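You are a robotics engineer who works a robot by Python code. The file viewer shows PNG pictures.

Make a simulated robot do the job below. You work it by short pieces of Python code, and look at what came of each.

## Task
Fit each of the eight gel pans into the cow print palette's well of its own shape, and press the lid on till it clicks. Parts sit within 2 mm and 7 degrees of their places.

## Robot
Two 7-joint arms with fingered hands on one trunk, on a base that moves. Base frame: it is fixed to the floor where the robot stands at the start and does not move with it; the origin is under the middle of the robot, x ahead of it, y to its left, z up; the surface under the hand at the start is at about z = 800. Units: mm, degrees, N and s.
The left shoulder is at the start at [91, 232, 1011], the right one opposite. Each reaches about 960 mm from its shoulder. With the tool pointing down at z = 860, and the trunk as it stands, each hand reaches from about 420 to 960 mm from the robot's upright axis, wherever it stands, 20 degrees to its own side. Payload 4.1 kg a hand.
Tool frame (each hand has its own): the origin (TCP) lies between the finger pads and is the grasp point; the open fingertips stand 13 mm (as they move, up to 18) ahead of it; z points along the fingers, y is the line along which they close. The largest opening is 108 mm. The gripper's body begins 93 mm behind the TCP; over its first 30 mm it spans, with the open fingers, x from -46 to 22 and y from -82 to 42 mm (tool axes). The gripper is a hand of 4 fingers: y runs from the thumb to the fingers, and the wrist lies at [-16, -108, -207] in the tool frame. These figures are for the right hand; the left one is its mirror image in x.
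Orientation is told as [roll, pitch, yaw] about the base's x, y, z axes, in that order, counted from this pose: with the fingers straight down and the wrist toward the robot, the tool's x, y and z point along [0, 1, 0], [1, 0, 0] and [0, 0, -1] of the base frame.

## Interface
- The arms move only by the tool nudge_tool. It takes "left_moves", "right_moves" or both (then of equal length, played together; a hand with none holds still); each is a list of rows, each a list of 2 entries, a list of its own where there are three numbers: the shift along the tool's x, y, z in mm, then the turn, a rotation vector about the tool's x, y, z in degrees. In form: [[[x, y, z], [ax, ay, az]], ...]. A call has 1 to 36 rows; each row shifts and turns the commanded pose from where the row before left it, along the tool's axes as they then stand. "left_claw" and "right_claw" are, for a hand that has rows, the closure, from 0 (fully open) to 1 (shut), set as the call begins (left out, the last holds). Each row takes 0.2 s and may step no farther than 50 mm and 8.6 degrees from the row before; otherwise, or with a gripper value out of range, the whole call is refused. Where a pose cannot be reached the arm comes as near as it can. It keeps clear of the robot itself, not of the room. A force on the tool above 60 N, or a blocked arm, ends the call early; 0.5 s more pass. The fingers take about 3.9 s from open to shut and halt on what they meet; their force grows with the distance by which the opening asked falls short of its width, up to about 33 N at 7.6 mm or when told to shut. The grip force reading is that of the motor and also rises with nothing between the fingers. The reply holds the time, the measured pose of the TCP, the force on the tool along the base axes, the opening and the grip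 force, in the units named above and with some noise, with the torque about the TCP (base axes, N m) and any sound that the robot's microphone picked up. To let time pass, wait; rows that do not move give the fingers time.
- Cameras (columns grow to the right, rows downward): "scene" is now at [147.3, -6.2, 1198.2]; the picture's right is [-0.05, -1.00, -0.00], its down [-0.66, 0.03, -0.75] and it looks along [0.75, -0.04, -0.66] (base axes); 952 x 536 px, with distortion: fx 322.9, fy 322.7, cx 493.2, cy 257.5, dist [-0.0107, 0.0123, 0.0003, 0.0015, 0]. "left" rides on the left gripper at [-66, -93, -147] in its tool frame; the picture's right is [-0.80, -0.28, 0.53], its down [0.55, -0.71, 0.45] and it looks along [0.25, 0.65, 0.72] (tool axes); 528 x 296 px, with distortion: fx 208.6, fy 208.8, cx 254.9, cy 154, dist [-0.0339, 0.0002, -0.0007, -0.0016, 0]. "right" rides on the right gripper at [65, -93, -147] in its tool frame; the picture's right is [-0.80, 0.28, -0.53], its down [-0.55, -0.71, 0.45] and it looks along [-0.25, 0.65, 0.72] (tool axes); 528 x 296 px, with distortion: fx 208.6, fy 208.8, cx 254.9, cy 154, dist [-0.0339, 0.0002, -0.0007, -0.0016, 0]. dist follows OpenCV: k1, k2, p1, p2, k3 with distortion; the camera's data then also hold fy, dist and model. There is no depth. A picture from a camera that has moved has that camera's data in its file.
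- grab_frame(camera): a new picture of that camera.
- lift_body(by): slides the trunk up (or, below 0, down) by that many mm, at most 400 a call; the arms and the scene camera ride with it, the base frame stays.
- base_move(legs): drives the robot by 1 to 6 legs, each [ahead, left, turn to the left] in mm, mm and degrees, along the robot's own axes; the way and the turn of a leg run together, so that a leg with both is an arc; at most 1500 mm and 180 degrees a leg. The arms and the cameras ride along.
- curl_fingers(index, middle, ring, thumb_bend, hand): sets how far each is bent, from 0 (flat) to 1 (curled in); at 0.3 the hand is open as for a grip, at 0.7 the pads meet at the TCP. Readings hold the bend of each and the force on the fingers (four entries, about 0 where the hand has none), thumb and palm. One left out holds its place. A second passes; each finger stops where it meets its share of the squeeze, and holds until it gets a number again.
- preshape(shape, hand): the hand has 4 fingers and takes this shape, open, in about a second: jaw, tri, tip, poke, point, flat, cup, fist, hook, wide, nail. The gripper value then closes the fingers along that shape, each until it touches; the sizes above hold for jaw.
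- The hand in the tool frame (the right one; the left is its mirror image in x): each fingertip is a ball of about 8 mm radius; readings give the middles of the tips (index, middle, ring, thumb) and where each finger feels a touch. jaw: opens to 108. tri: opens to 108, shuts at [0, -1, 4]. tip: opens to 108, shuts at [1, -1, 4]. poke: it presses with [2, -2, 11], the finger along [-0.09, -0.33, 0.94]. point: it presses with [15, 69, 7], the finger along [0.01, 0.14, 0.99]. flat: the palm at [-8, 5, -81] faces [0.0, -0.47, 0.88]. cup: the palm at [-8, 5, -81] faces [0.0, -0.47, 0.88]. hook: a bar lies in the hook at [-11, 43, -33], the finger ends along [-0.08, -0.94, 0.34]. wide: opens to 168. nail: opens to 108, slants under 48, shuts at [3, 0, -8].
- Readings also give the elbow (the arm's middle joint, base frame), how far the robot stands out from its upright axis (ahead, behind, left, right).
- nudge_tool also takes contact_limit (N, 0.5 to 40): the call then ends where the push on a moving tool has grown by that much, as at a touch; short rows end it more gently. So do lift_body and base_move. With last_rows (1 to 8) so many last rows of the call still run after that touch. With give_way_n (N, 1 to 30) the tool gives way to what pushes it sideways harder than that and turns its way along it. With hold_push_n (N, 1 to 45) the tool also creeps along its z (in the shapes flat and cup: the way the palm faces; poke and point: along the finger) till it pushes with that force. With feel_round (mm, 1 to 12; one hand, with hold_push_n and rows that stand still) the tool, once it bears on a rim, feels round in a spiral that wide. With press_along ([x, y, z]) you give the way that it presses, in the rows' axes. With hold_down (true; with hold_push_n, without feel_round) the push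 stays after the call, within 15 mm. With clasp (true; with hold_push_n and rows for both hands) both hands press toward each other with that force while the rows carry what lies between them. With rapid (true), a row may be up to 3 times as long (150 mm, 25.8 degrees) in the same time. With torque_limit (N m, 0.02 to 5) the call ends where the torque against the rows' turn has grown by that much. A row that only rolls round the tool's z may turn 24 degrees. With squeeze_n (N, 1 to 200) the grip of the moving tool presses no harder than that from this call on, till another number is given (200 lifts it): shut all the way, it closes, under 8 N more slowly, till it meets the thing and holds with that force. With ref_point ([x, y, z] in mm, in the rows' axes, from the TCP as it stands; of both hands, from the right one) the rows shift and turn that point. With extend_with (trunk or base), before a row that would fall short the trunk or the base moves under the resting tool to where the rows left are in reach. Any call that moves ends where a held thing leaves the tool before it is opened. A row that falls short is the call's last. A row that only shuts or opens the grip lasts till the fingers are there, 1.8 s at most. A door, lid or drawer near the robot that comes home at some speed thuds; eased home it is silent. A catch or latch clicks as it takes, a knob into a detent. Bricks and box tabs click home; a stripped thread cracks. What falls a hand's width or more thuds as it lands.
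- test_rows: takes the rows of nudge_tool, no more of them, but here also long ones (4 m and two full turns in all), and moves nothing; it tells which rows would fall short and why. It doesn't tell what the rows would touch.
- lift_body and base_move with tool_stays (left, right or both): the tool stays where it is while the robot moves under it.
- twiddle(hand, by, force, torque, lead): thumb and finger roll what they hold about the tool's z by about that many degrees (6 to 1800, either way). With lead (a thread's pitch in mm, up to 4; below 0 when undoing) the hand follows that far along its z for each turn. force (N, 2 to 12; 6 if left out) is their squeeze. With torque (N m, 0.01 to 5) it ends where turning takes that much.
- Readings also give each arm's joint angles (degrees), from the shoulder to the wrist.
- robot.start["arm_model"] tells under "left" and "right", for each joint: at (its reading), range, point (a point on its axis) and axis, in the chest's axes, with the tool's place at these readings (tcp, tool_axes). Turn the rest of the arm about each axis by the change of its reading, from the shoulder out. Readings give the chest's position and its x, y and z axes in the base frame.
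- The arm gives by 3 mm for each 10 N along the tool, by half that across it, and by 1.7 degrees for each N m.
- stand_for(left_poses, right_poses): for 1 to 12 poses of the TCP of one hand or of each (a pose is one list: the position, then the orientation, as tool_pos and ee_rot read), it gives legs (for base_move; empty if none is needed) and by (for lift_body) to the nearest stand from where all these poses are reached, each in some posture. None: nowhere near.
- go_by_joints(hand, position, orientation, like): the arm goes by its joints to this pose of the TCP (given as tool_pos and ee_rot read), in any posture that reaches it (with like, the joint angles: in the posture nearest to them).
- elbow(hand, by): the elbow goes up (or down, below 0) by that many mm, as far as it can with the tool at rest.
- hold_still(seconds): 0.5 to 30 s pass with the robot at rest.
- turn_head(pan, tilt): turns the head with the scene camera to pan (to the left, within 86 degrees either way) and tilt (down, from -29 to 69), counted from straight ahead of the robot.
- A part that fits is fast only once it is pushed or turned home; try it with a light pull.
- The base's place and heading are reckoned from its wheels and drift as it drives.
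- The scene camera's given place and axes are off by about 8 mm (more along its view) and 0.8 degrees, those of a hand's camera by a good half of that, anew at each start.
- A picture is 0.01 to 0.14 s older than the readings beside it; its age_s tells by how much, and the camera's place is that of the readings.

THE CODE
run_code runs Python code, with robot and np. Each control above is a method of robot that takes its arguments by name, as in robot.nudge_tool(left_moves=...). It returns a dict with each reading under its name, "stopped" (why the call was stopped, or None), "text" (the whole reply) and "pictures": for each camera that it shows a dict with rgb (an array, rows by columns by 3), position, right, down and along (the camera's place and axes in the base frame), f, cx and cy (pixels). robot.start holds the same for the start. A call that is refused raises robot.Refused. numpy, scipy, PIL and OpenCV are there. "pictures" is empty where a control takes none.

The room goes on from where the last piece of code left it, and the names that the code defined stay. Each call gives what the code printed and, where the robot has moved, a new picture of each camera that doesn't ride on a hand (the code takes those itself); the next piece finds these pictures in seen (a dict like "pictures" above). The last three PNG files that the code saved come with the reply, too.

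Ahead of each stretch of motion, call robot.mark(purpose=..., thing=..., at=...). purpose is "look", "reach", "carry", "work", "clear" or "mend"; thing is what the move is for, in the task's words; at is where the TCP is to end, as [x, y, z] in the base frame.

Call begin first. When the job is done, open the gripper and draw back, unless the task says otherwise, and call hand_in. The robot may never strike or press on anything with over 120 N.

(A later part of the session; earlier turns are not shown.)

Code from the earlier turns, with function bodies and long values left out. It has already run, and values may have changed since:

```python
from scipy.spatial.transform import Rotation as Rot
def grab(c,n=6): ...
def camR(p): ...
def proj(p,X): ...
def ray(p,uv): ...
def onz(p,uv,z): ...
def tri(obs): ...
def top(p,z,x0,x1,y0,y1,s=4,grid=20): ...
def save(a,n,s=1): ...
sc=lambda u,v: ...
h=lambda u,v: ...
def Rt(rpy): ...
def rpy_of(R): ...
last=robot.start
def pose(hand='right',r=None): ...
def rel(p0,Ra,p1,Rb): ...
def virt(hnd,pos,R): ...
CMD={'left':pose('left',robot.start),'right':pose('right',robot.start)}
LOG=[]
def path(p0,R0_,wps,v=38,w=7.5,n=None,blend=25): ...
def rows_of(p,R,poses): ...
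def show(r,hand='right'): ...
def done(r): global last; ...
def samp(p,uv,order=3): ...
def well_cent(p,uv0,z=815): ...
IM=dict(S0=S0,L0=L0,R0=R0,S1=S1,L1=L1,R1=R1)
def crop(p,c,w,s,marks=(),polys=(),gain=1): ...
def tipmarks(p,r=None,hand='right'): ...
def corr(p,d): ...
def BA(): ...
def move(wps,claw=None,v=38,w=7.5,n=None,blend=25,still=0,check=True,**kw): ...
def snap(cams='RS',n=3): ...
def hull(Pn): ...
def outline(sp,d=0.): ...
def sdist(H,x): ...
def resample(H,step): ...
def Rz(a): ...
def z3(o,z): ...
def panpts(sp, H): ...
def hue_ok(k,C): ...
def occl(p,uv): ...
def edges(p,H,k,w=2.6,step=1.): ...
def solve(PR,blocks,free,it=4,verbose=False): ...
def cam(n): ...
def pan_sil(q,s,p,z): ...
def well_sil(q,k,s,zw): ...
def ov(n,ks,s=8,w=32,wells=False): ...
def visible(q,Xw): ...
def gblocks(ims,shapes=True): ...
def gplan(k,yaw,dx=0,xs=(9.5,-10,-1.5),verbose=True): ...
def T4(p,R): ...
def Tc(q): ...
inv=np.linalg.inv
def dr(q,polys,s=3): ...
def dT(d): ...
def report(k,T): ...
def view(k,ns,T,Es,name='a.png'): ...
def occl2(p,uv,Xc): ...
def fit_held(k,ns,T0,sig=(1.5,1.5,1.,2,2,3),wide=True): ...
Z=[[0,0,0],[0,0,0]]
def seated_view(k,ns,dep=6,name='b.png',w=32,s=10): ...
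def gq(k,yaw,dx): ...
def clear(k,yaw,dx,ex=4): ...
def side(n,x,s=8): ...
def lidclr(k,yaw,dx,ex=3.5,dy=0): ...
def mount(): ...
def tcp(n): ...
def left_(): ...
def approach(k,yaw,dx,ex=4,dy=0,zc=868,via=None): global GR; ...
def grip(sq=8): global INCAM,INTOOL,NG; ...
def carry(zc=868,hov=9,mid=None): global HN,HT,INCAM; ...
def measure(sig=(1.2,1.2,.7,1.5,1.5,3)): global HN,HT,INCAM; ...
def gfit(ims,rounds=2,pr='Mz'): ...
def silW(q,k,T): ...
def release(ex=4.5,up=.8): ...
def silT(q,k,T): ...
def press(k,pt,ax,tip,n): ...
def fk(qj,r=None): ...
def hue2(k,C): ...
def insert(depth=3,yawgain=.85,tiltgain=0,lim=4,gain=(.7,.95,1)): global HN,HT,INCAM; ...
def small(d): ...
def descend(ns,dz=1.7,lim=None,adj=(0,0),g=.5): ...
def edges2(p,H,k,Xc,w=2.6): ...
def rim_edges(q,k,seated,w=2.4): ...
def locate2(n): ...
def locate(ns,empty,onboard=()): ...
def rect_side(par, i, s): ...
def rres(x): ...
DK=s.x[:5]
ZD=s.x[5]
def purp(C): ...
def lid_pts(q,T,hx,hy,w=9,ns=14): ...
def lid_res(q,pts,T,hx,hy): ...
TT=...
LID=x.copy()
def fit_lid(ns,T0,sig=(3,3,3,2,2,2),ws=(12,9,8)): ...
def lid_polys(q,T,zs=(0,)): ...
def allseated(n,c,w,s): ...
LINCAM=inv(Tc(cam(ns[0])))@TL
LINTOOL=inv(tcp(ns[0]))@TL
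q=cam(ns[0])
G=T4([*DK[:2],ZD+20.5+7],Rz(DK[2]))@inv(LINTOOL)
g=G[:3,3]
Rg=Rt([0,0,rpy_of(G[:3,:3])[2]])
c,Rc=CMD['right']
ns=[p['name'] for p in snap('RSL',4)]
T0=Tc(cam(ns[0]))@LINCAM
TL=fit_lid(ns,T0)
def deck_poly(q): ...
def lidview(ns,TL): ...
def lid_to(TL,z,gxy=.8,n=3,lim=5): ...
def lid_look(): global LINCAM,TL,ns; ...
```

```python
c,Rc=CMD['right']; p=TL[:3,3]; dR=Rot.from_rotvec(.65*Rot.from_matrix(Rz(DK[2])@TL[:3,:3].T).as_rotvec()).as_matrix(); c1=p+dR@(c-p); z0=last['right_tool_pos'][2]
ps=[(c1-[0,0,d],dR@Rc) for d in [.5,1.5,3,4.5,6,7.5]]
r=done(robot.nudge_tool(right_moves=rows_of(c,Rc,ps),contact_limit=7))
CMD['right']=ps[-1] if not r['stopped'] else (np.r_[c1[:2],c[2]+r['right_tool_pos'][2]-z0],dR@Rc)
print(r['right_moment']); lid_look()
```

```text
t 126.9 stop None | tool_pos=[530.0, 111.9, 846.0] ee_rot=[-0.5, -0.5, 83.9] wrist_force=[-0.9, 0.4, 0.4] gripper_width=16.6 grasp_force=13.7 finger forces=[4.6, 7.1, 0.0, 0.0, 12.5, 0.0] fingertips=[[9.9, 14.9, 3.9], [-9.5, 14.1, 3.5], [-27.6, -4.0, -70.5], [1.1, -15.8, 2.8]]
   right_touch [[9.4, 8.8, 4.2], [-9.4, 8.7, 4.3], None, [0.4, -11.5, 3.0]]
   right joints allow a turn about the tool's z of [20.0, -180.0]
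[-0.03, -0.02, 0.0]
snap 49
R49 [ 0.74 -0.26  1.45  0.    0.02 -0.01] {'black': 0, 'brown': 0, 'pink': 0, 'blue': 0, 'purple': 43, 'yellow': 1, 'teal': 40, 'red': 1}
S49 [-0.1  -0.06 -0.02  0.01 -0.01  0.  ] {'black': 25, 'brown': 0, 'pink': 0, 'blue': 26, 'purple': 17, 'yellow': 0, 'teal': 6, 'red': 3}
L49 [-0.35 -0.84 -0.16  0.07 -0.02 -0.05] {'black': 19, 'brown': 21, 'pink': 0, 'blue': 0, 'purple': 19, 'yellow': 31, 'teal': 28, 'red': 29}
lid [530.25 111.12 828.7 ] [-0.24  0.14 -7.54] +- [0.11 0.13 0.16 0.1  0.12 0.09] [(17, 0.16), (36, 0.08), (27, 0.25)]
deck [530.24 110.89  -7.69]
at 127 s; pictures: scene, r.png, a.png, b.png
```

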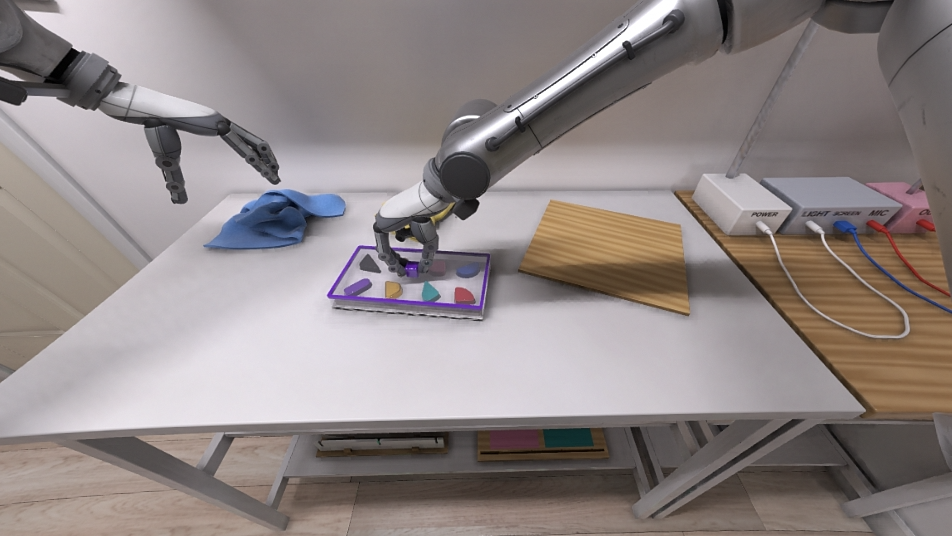

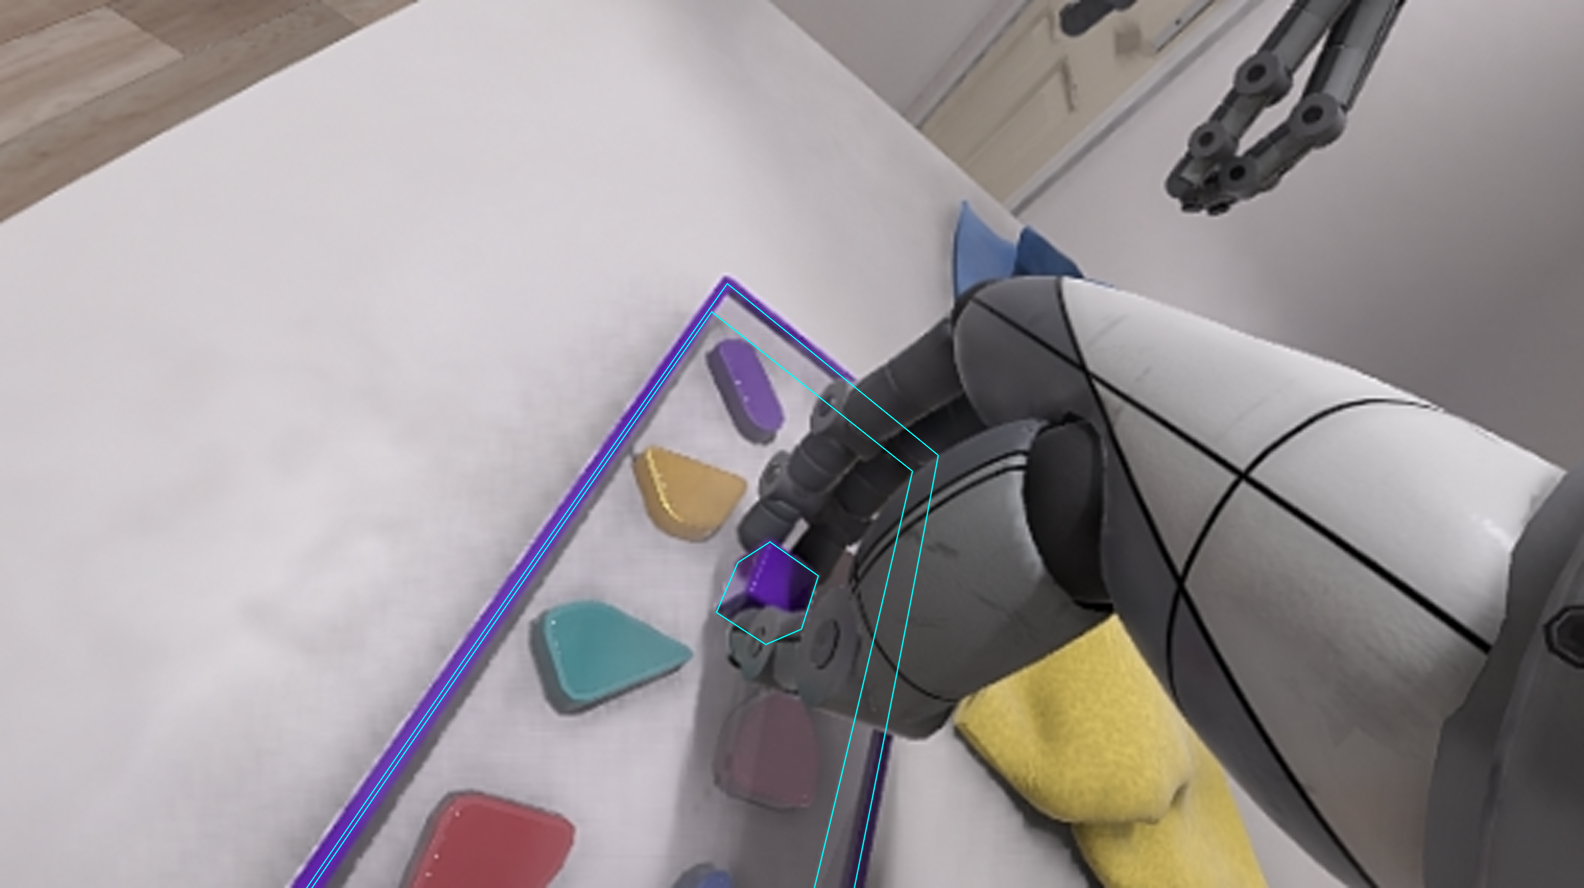

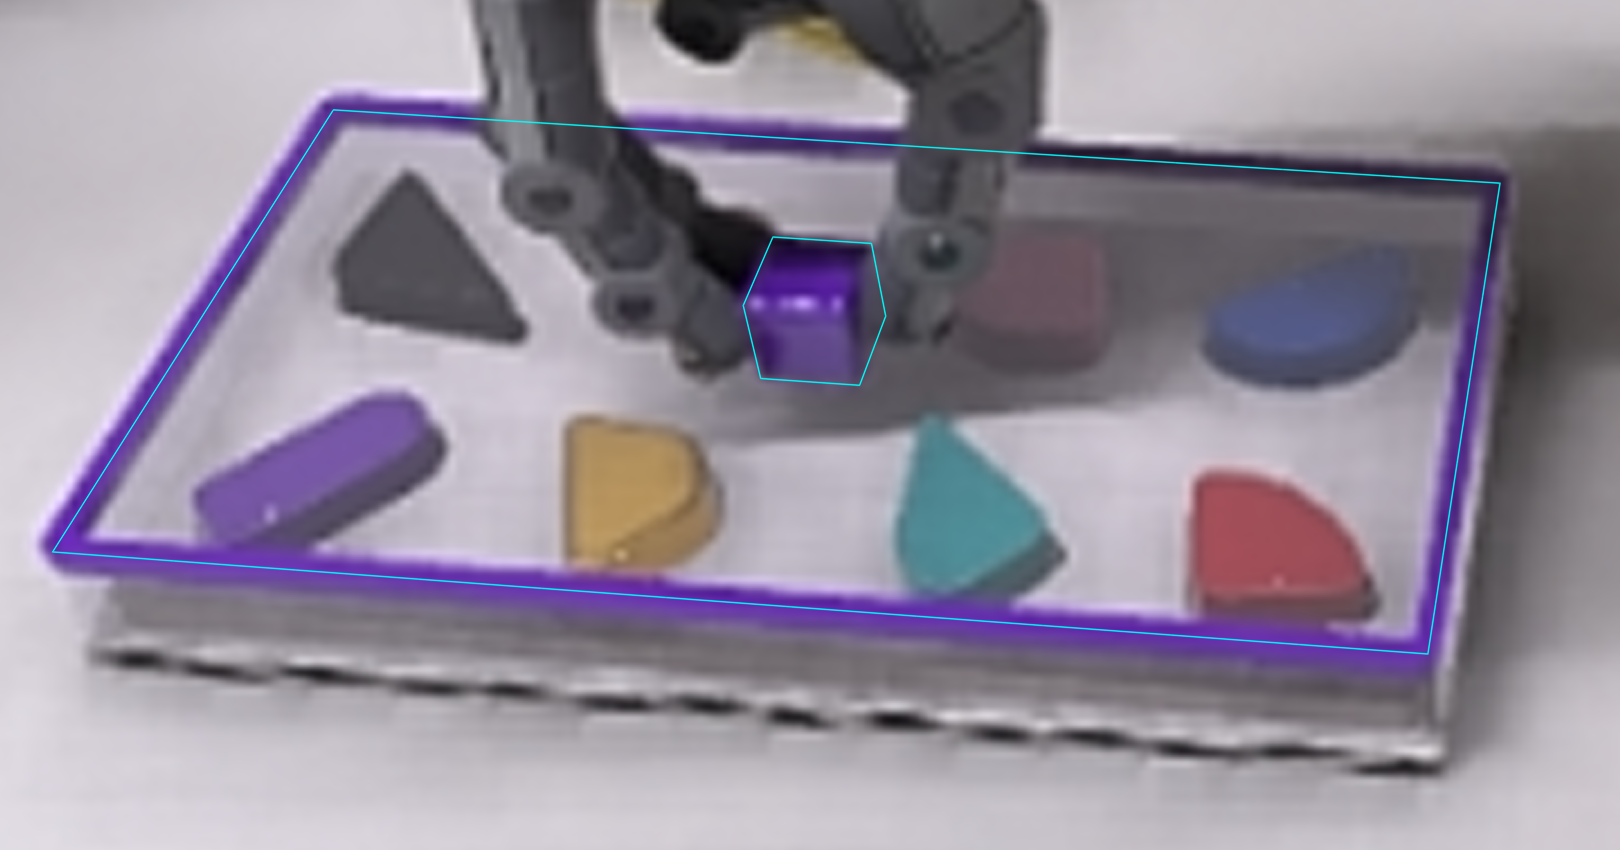

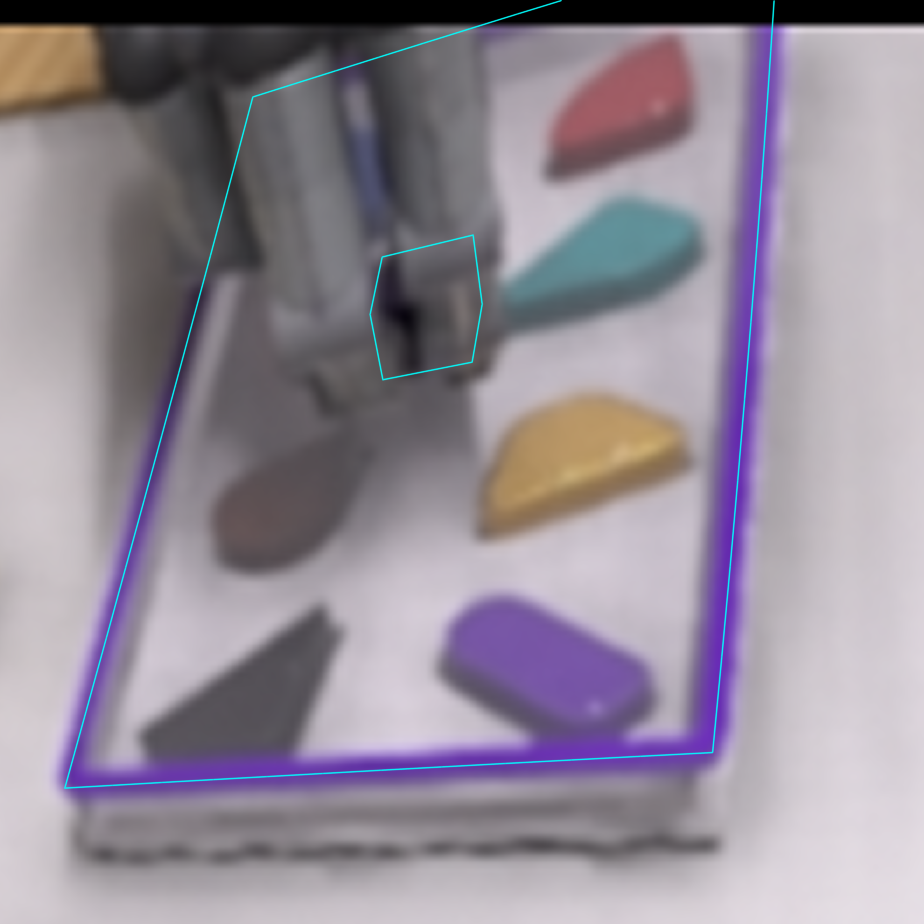

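```python
c,Rc=CMD['right']; z0=last['right_tool_pos'][2]
robot.mark(purpose='work',thing='lid',at=[float(c[0]),float(c[1]),842.])
ps=[(c-[0,0,d],Rc) for d in np.arange(1,9)*1.25]
r=done(robot.nudge_tool(right_moves=rows_of(c,Rc,ps),contact_limit=28))
CMD['right']=ps[-1] if not r['stopped'] else (np.r_[c[:2],c[2]+r['right_tool_pos'][2]-z0],Rc)
print([l for l in r['text'].split('\n') if not l.startswith('left')]); lid_look()
```

```text
t 129.0 stop None | tool_pos=[529.5, 113.3, 844.2] ee_rot=[-0.6, -0.7, 83.9] wrist_force=[0.5, -1.2, 12.9] gripper_width=18.1 grasp_force=13.5 finger forces=[5.6, 8.0, 0.0, 0.0, 14.8, 0.0] fingertips=[[9.9, 14.2, 3.7], [-8.7, 12.6, 2.6], [-27.6, -4.0, -70.5], [0.1, -17.3, 1.6]]
   right_touch [[10.0, 9.1, 3.9], [-9.3, 8.1, 3.5], None, [0.4, -10.9, 1.7]]
   right joints allow a turn about the tool's z of [20.0, -180.0]
['time_s: 129.0', 'right_tool_pos: [529.5, 113.3, 844.2]', 'right_ee_rot: [-0.6, -0.7, 83.9]', 'right_wrist_force: [0.5, -1.2, 12.9]', 'right_moment: [-0.08, -0.05, -0.02]', 'right_gripper_width: 18.1', 'right_grasp_force: 13.5', 'right_shape: tri', 'right_bend: [0.66, 0.66, 1.0, 0.62]', 'right_finger forces: [5.6, 8.0, 0.0, 0.0, 14.8, 0.0]', 'right_fingertips: [[9.9, 14.2, 3.7], [-8.7, 12.6, 2.6], [-27.6, -4.0, -70.5], [0.1, -17.3, 1.6]]', 'right_touch: [[10.0, 9.1, 3.9], [-9.3, 8.1, 3.5], -, [0.4, -10.9, 1.7]]', 'right_joint angles: [124.1, 35.7, -111.3, 113.3, 120.1, -15.5, -1.7]', 'right_elbow: [403.2, -258.7, 1233.9]', "right joints allow a turn about the tool's z of: [20.0, -180.0]", 'trunk travel left (down, up): [-492.0, 448.0]', 'robot x, y, heading: [0.7, -0.9, -0.2]', 'stands out: [681.0, 289.0, 657.0, 335.0]', 'chest position: [3.2, 1.0, 985.4]', 'chest axes: [[1.0, 0.0, -0.0027], [0.0, 1.0, -0.0014], [0.0027, 0.0014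, 1.0]]', 'head pan, tilt: [-2.9, 41.0]']
snap 50
R50 [ 0.11  0.29  1.26 -0.02 -0.01 -0.02] {'black': 0, 'brown': 0, 'pink': 0, 'blue': 0, 'purple': 42, 'yellow': 1, 'teal': 41, 'red': 0}
S50 [-0.07 -0.04 -0.02  0.   -0.01  0.  ] {'black': 25, 'brown': 0, 'pink': 0, 'blue': 24, 'purple': 17, 'yellow': 0, 'teal': 6, 'red': 3}
L50 [-0.24 -0.45 -0.03  0.03 -0.02 -0.03] {'black': 20, 'brown': 21, 'pink': 0, 'blue': 0, 'purple': 19, 'yellow': 29, 'teal': 28, 'red': 28}
lid [530.35 111.28 828.51] [-0.28  0.13 -7.65] +- [0.11 0.13 0.16 0.1  0.12 0.09] [(16, 0.14), (36, 0.09), (27, 0.2)]
deck [530.24 110.89  -7.69]
at 129 s; pictures: scene, r.png, a.png, b.png
```

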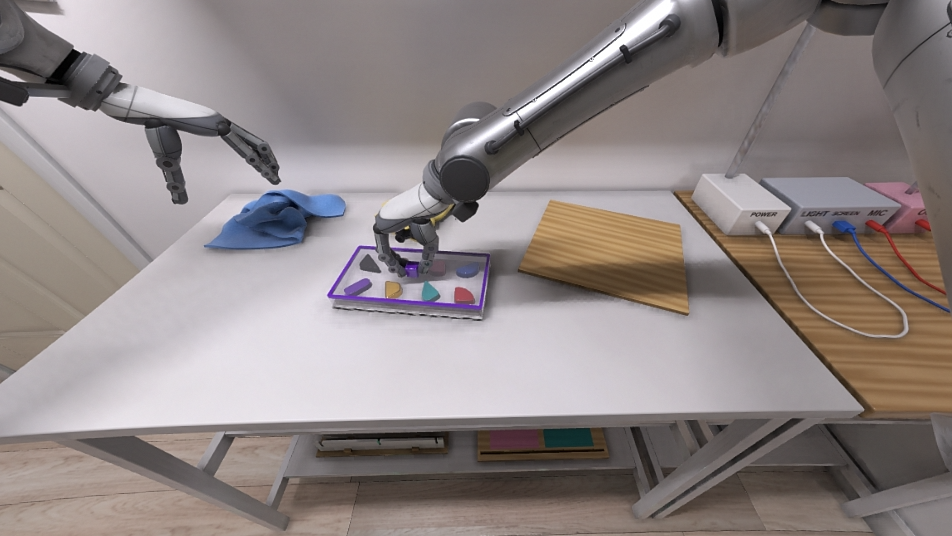

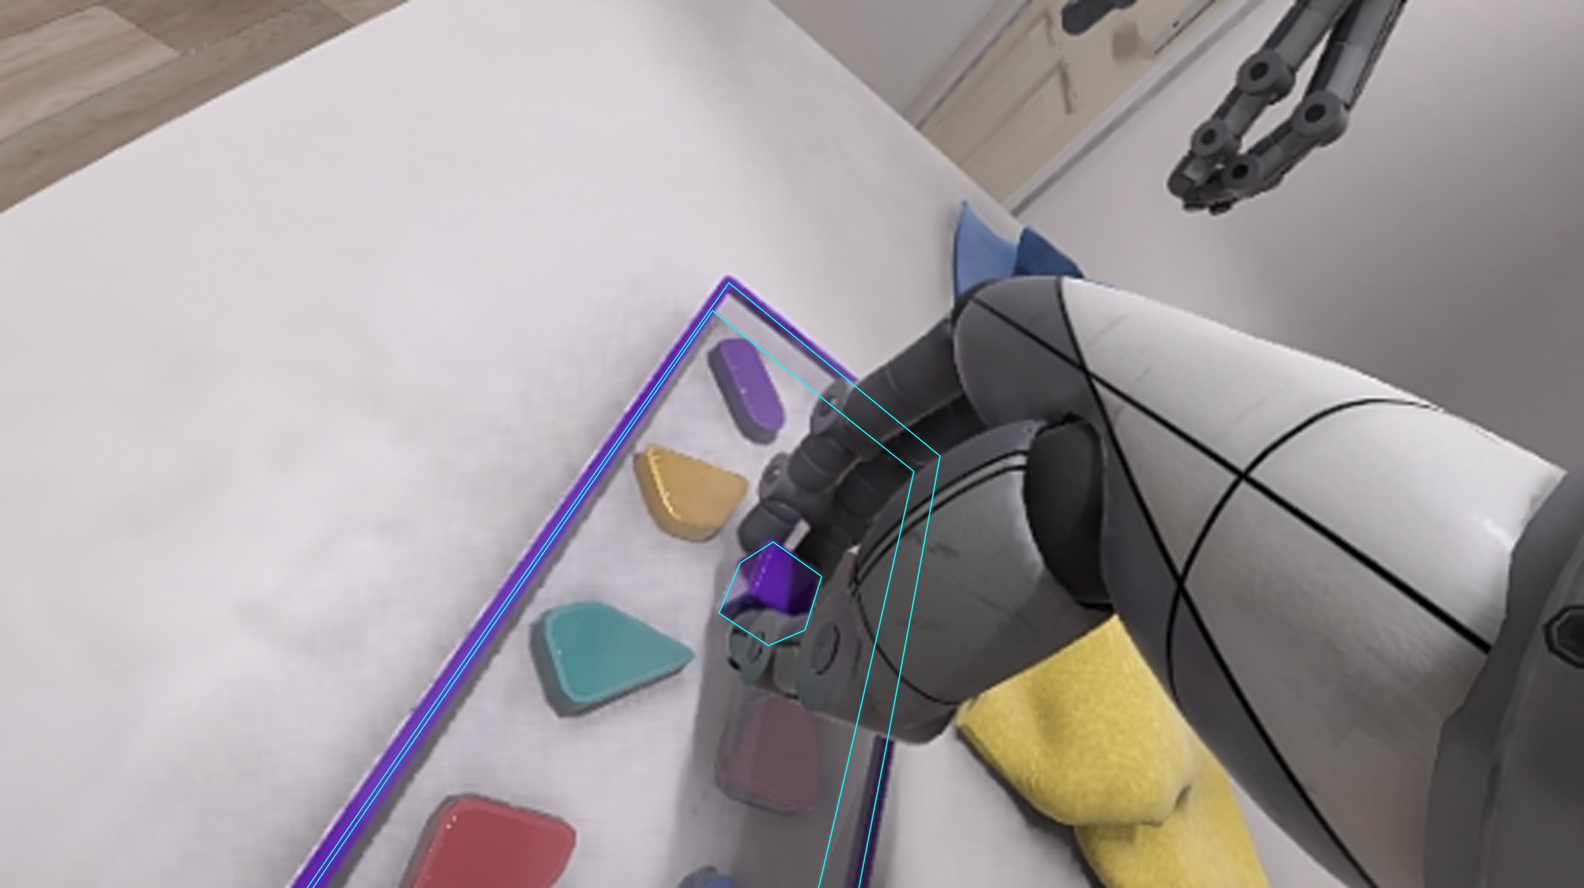

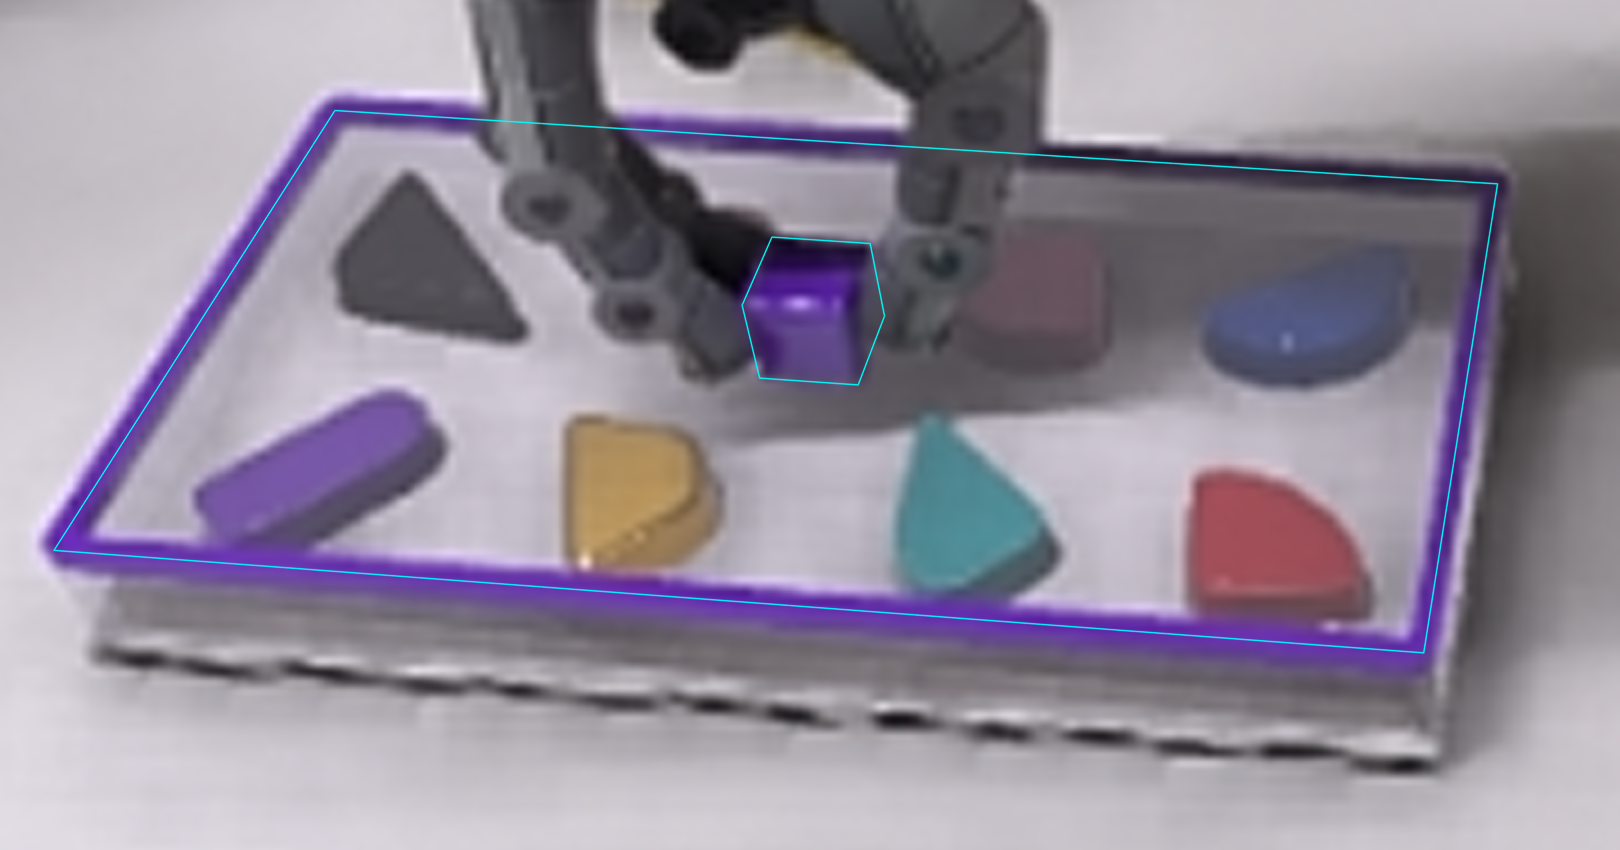

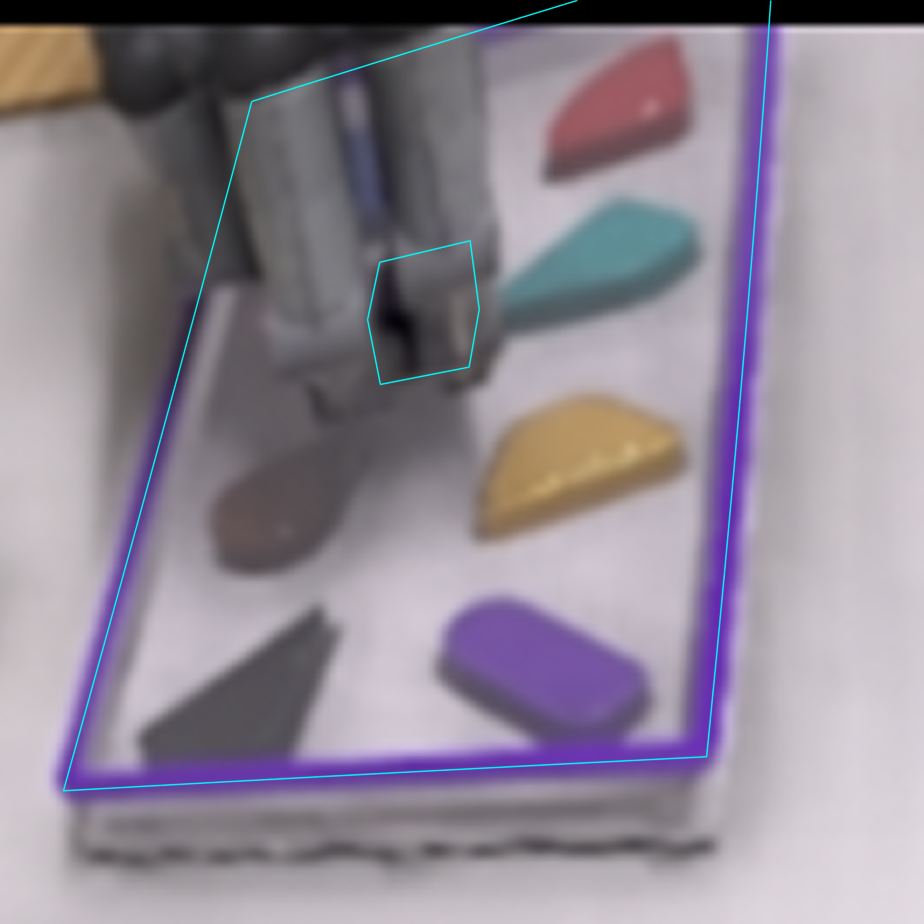

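```python
print([l['time_s'] for l in LOG if 'click' in l['text'] or 'sound' in l['text']])
for i in range(2):
    c,Rc=CMD['right']; ps=[(c-[0,0,d],Rc) for d in np.arange(1,5)*1.5]
    r=done(robot.nudge_tool(right_moves=rows_of(c,Rc,ps))); CMD['right']=ps[-1]
    if r['stopped'] or 'click' in r['text']: break
lid_look()
```

```text
[]
t 130.3 stop None | tool_pos=[530.1, 113.7, 841.9] ee_rot=[-0.8, -0.9, 83.9] wrist_force=[-2.1, -2.6, 26.3] gripper_width=19.4 grasp_force=14.1 finger forces=[5.8, 8.0, 0.0, 0.1, 21.4, 0.0] fingertips=[[8.6, 13.3, 2.8], [-10.1, 13.0, 3.4], [-27.6, -4.0, -70.5], [-0.8, -18.3, 2.1]]
   right_touch [[9.3, 7.9, 3.4], [-10.4, 7.9, 3.2], None, [0.1, -14.4, 4.3]]
   right joints allow a turn about the tool's z of [20.0, -180.0]
   heard snap
t 131.8 stop None | tool_pos=[530.1, 113.6, 841.7] ee_rot=[-0.8, -0.5, 84.0] wrist_force=[-2.1, -3.8, 37.6] gripper_width=19.6 grasp_force=13.9 finger forces=[6.3, 8.6, 0.0, 0.1, 33.5, 0.0] fingertips=[[9.7, 14.7, 4.1], [-10.1, 13.0, 3.4], [-27.6, -4.0, -70.5], [0.0, -17.3, 1.9]]
   right_touch [[8.9, 8.6, 4.2], [-10.0, 8.1, 3.4], None, [0.4, -15.8, 6.7]]
   right joints allow a turn about the tool's z of [20.0, -180.0]
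snap 51
R51 [ 0.08 -0.19  1.17 -0.   -0.   -0.01] {'black': 0, 'brown': 2, 'pink': 0, 'blue': 0, 'purple': 41, 'yellow': 5, 'teal': 41, 'red': 0}
S51 [-0.08 -0.05 -0.02  0.01 -0.01  0.  ] {'black': 25, 'brown': 0, 'pink': 0, 'blue': 23, 'purple': 18, 'yellow': 0, 'teal': 7, 'red': 4}
L51 [-0.33 -1.01 -0.22  0.08 -0.01 -0.06] {'black': 22, 'brown': 20, 'pink': 0, 'blue': 0, 'purple': 22, 'yellow': 30, 'teal': 27, 'red': 29}
lid [530.39 110.93 827.28] [-0.21  0.02 -7.62] +- [0.11 0.13 0.16 0.1  0.12 0.09] [(17, 0.14), (36, 0.09), (28, 0.06)]
deck [530.24 110.89  -7.69]
at 132 s; pictures: scene, r.png, a.png, b.png
```

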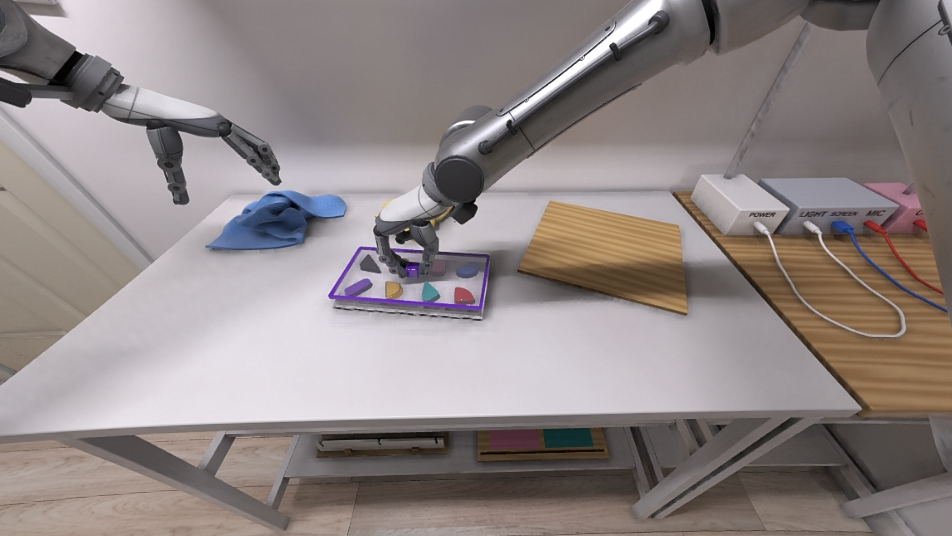

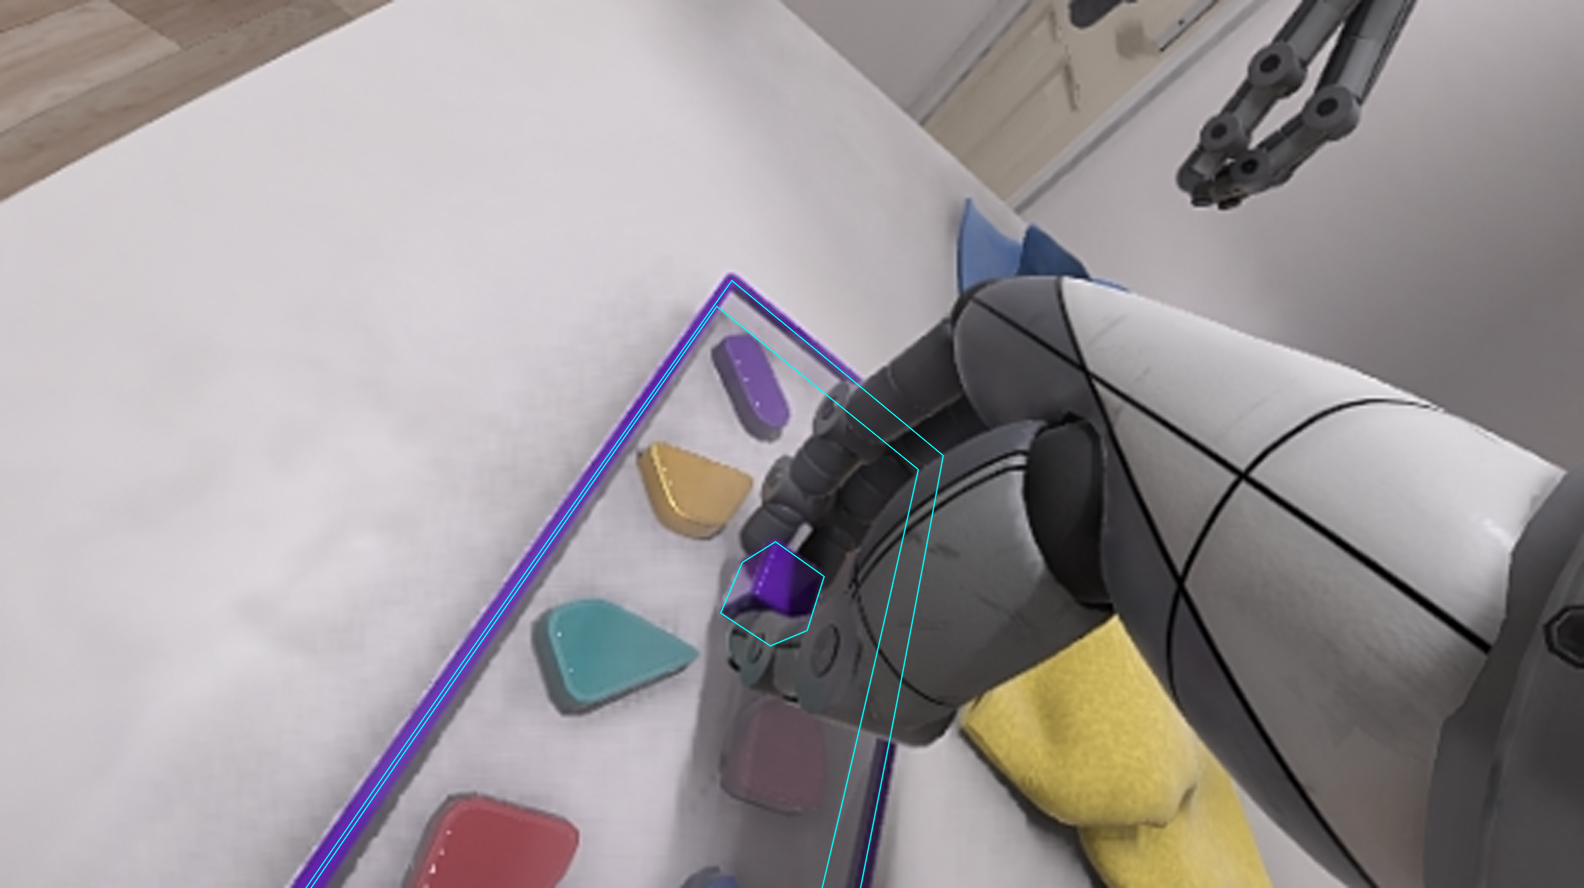

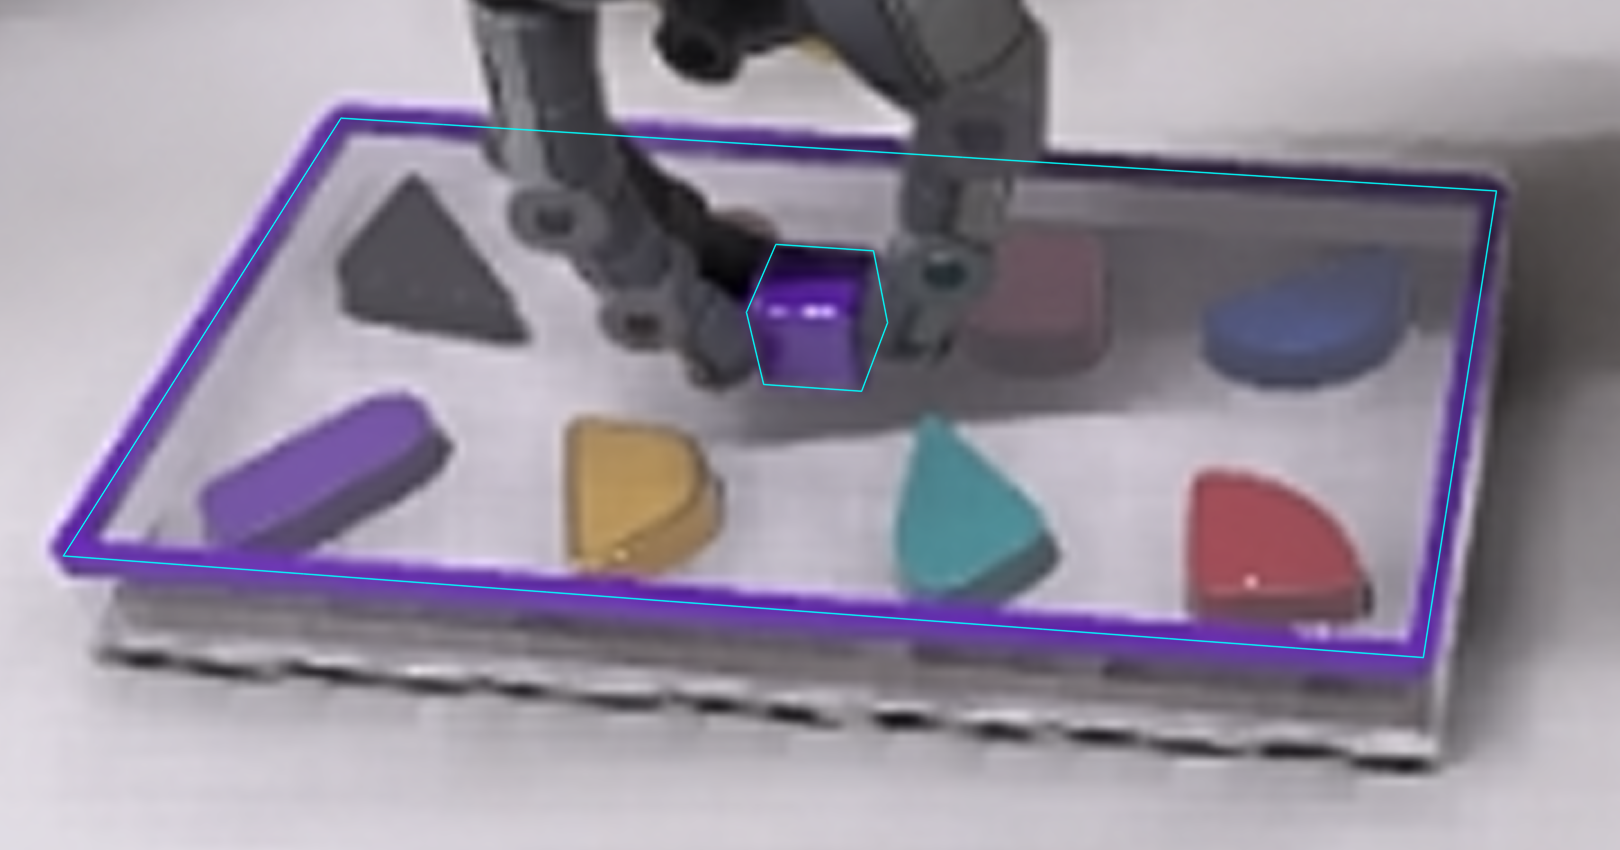

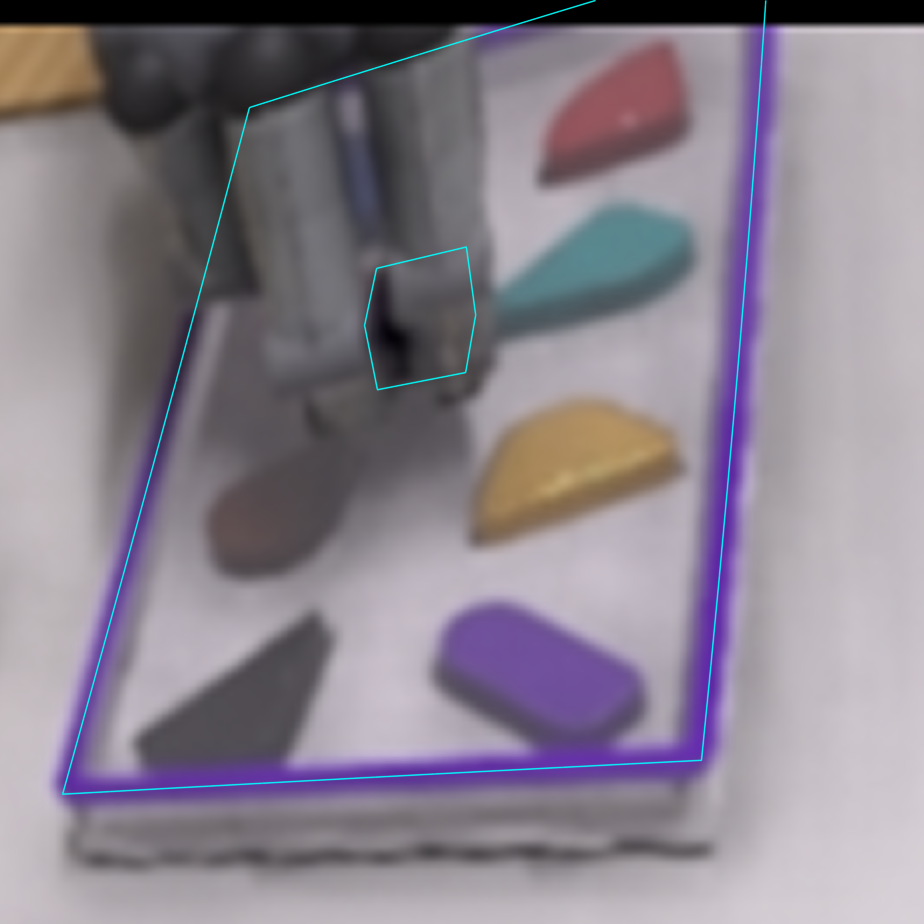

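```python
c,Rc=CMD['right']; robot.mark(purpose='work',thing='lid',at=[float(c[0]),float(c[1]),844.])
ps=[(c+[0,0,d],Rc) for d in [4,10,15,18,19.5,20.5,20.5,20.5]]
r=done(robot.nudge_tool(right_moves=rows_of(c,Rc,ps))); CMD['right']=ps[-1]
lidview=lambda *a:None
lid_look()
```

```text
t 133.9 stop None | tool_pos=[530.2, 114.0, 843.3] ee_rot=[-0.7, -0.4, 83.6] wrist_force=[-1.7, -0.8, -2.2] gripper_width=17.1 grasp_force=14.2 finger forces=[4.5, 6.9, 0.0, 0.0, 12.3, 0.0] fingertips=[[9.7, 14.7, 4.1], [-9.6, 14.2, 4.0], [-27.6, -4.0, -70.5], [0.0, -17.1, 3.1]]
   left_mean force [-0.18, -0.01, 0.0]
   right_mean force [-2.49, -0.8, -3.1]
   right_touch [[8.7, 9.5, 3.7], [-10.3, 7.5, 3.9], None, [-0.2, -10.5, 2.7]]
   right joints allow a turn about the tool's z of [20.0, -180.0]
snap 52
R52 [-0.14  0.14  1.2  -0.02 -0.02 -0.02] {'black': 0, 'brown': 0, 'pink': 0, 'blue': 0, 'purple': 42, 'yellow': 2, 'teal': 40, 'red': 0}
S52 [-0.06 -0.05 -0.02  0.01 -0.01  0.  ] {'black': 25, 'brown': 0, 'pink': 0, 'blue': 24, 'purple': 19, 'yellow': 0, 'teal': 6, 'red': 3}
L52 [-0.33 -0.45 -0.01  0.03 -0.02 -0.03] {'black': 20, 'brown': 21, 'pink': 0, 'blue': 0, 'purple': 15, 'yellow': 26, 'teal': 30, 'red': 28}
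lid [530.22 110.81 827.5 ] [-0.17  0.09 -7.6 ] +- [0.11 0.13 0.16 0.1  0.12 0.09] [(17, 0.12), (36, 0.1), (27, 0.11)]
deck [530.24 110.89  -7.69]
at 134 s; pictures: scene
```

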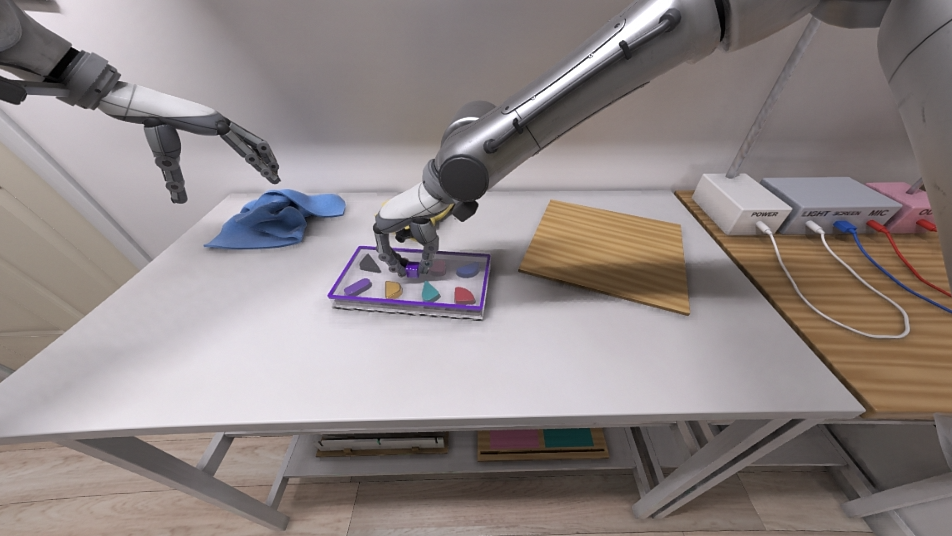

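```python
c,Rc=CMD['right']; tg=[545,-130,965]
robot.mark(purpose='clear',thing='lid',at=tg)
ps=[(c,Rc)]*4+path(c,Rc,[([c[0],c[1],895],Rc),(tg,Rc)],v=32,blend=18); rows=rows_of(c,Rc,ps)
t=robot.test_rows(right_moves=rows)['text']; print(t[:200])
if 'every row' in t:
    r=done(robot.nudge_tool(right_moves=rows,right_claw=.3)); CMD['right']=ps[-1]
    ns=[p['name'] for p in snap('RSL',5)]
    for n in ns: locate2(n)
    TL=fit_lid(ns,TL); print(DK)
    save(allseated(ns[1],(412,283),88,10)[450:1300],'a.png'); save(IM[ns[0]]['rgb'],'r.png',3)
```

```text
every row is in reach
right fingertips at the last pose, as now bent (base frame): [[537.0, -115.0, 962.0], [556.0, -117.0, 963.0], [570.0, -137.0, 1038.0], [543.0, -147.0, 963.0]]
t 139.1 stop None | tool_pos=[543.6, -129.7, 966.8] ee_rot=[-0.7, -0.7, 83.5] wrist_force=[-0.1, 0.3, 0.1] gripper_width=76.9 grasp_force=0.1 finger forces=[0.0, 0.0, 0.0, 0.0, 0.1, 0.0] fingertips=[[8.9, 45.1, 4.7], [-9.2, 45.4, 4.7], [-26.8, -8.4, -59.7], [-4.6, -46.0, 2.8]]
   right joints allow a turn about the tool's z of [220.0, -160.0]
snap 53
R53 [ 0.05  0.25  0.14 -0.04  0.    0.  ] {'black': 19, 'brown': 14, 'pink': 18, 'blue': 9, 'purple': 21, 'yellow': 17, 'teal': 29, 'red': 8}
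S53 [-0.05 -0.05 -0.01  0.01 -0.01  0.  ] {'black': 25, 'brown': 16, 'pink': 17, 'blue': 29, 'purple': 19, 'yellow': 3, 'teal': 6, 'red': 3}
L53 [-0.42 -0.49  0.02  0.04 -0.03 -0.04] {'black': 20, 'brown': 33, 'pink': 11, 'blue': 22, 'purple': 16, 'yellow': 28, 'teal': 35, 'red': 28}
lid [530.14 110.81 827.49] [-0.16  0.24 -7.67] +- [0.14 0.13 0.17 0.09 0.11 0.09] [(40, 0.18), (40, 0.07), (35, 0.16)]
[530.24 110.89  -7.69  58.12 116.  ]
at 139 s; pictures: scene, a.png, r.png
```

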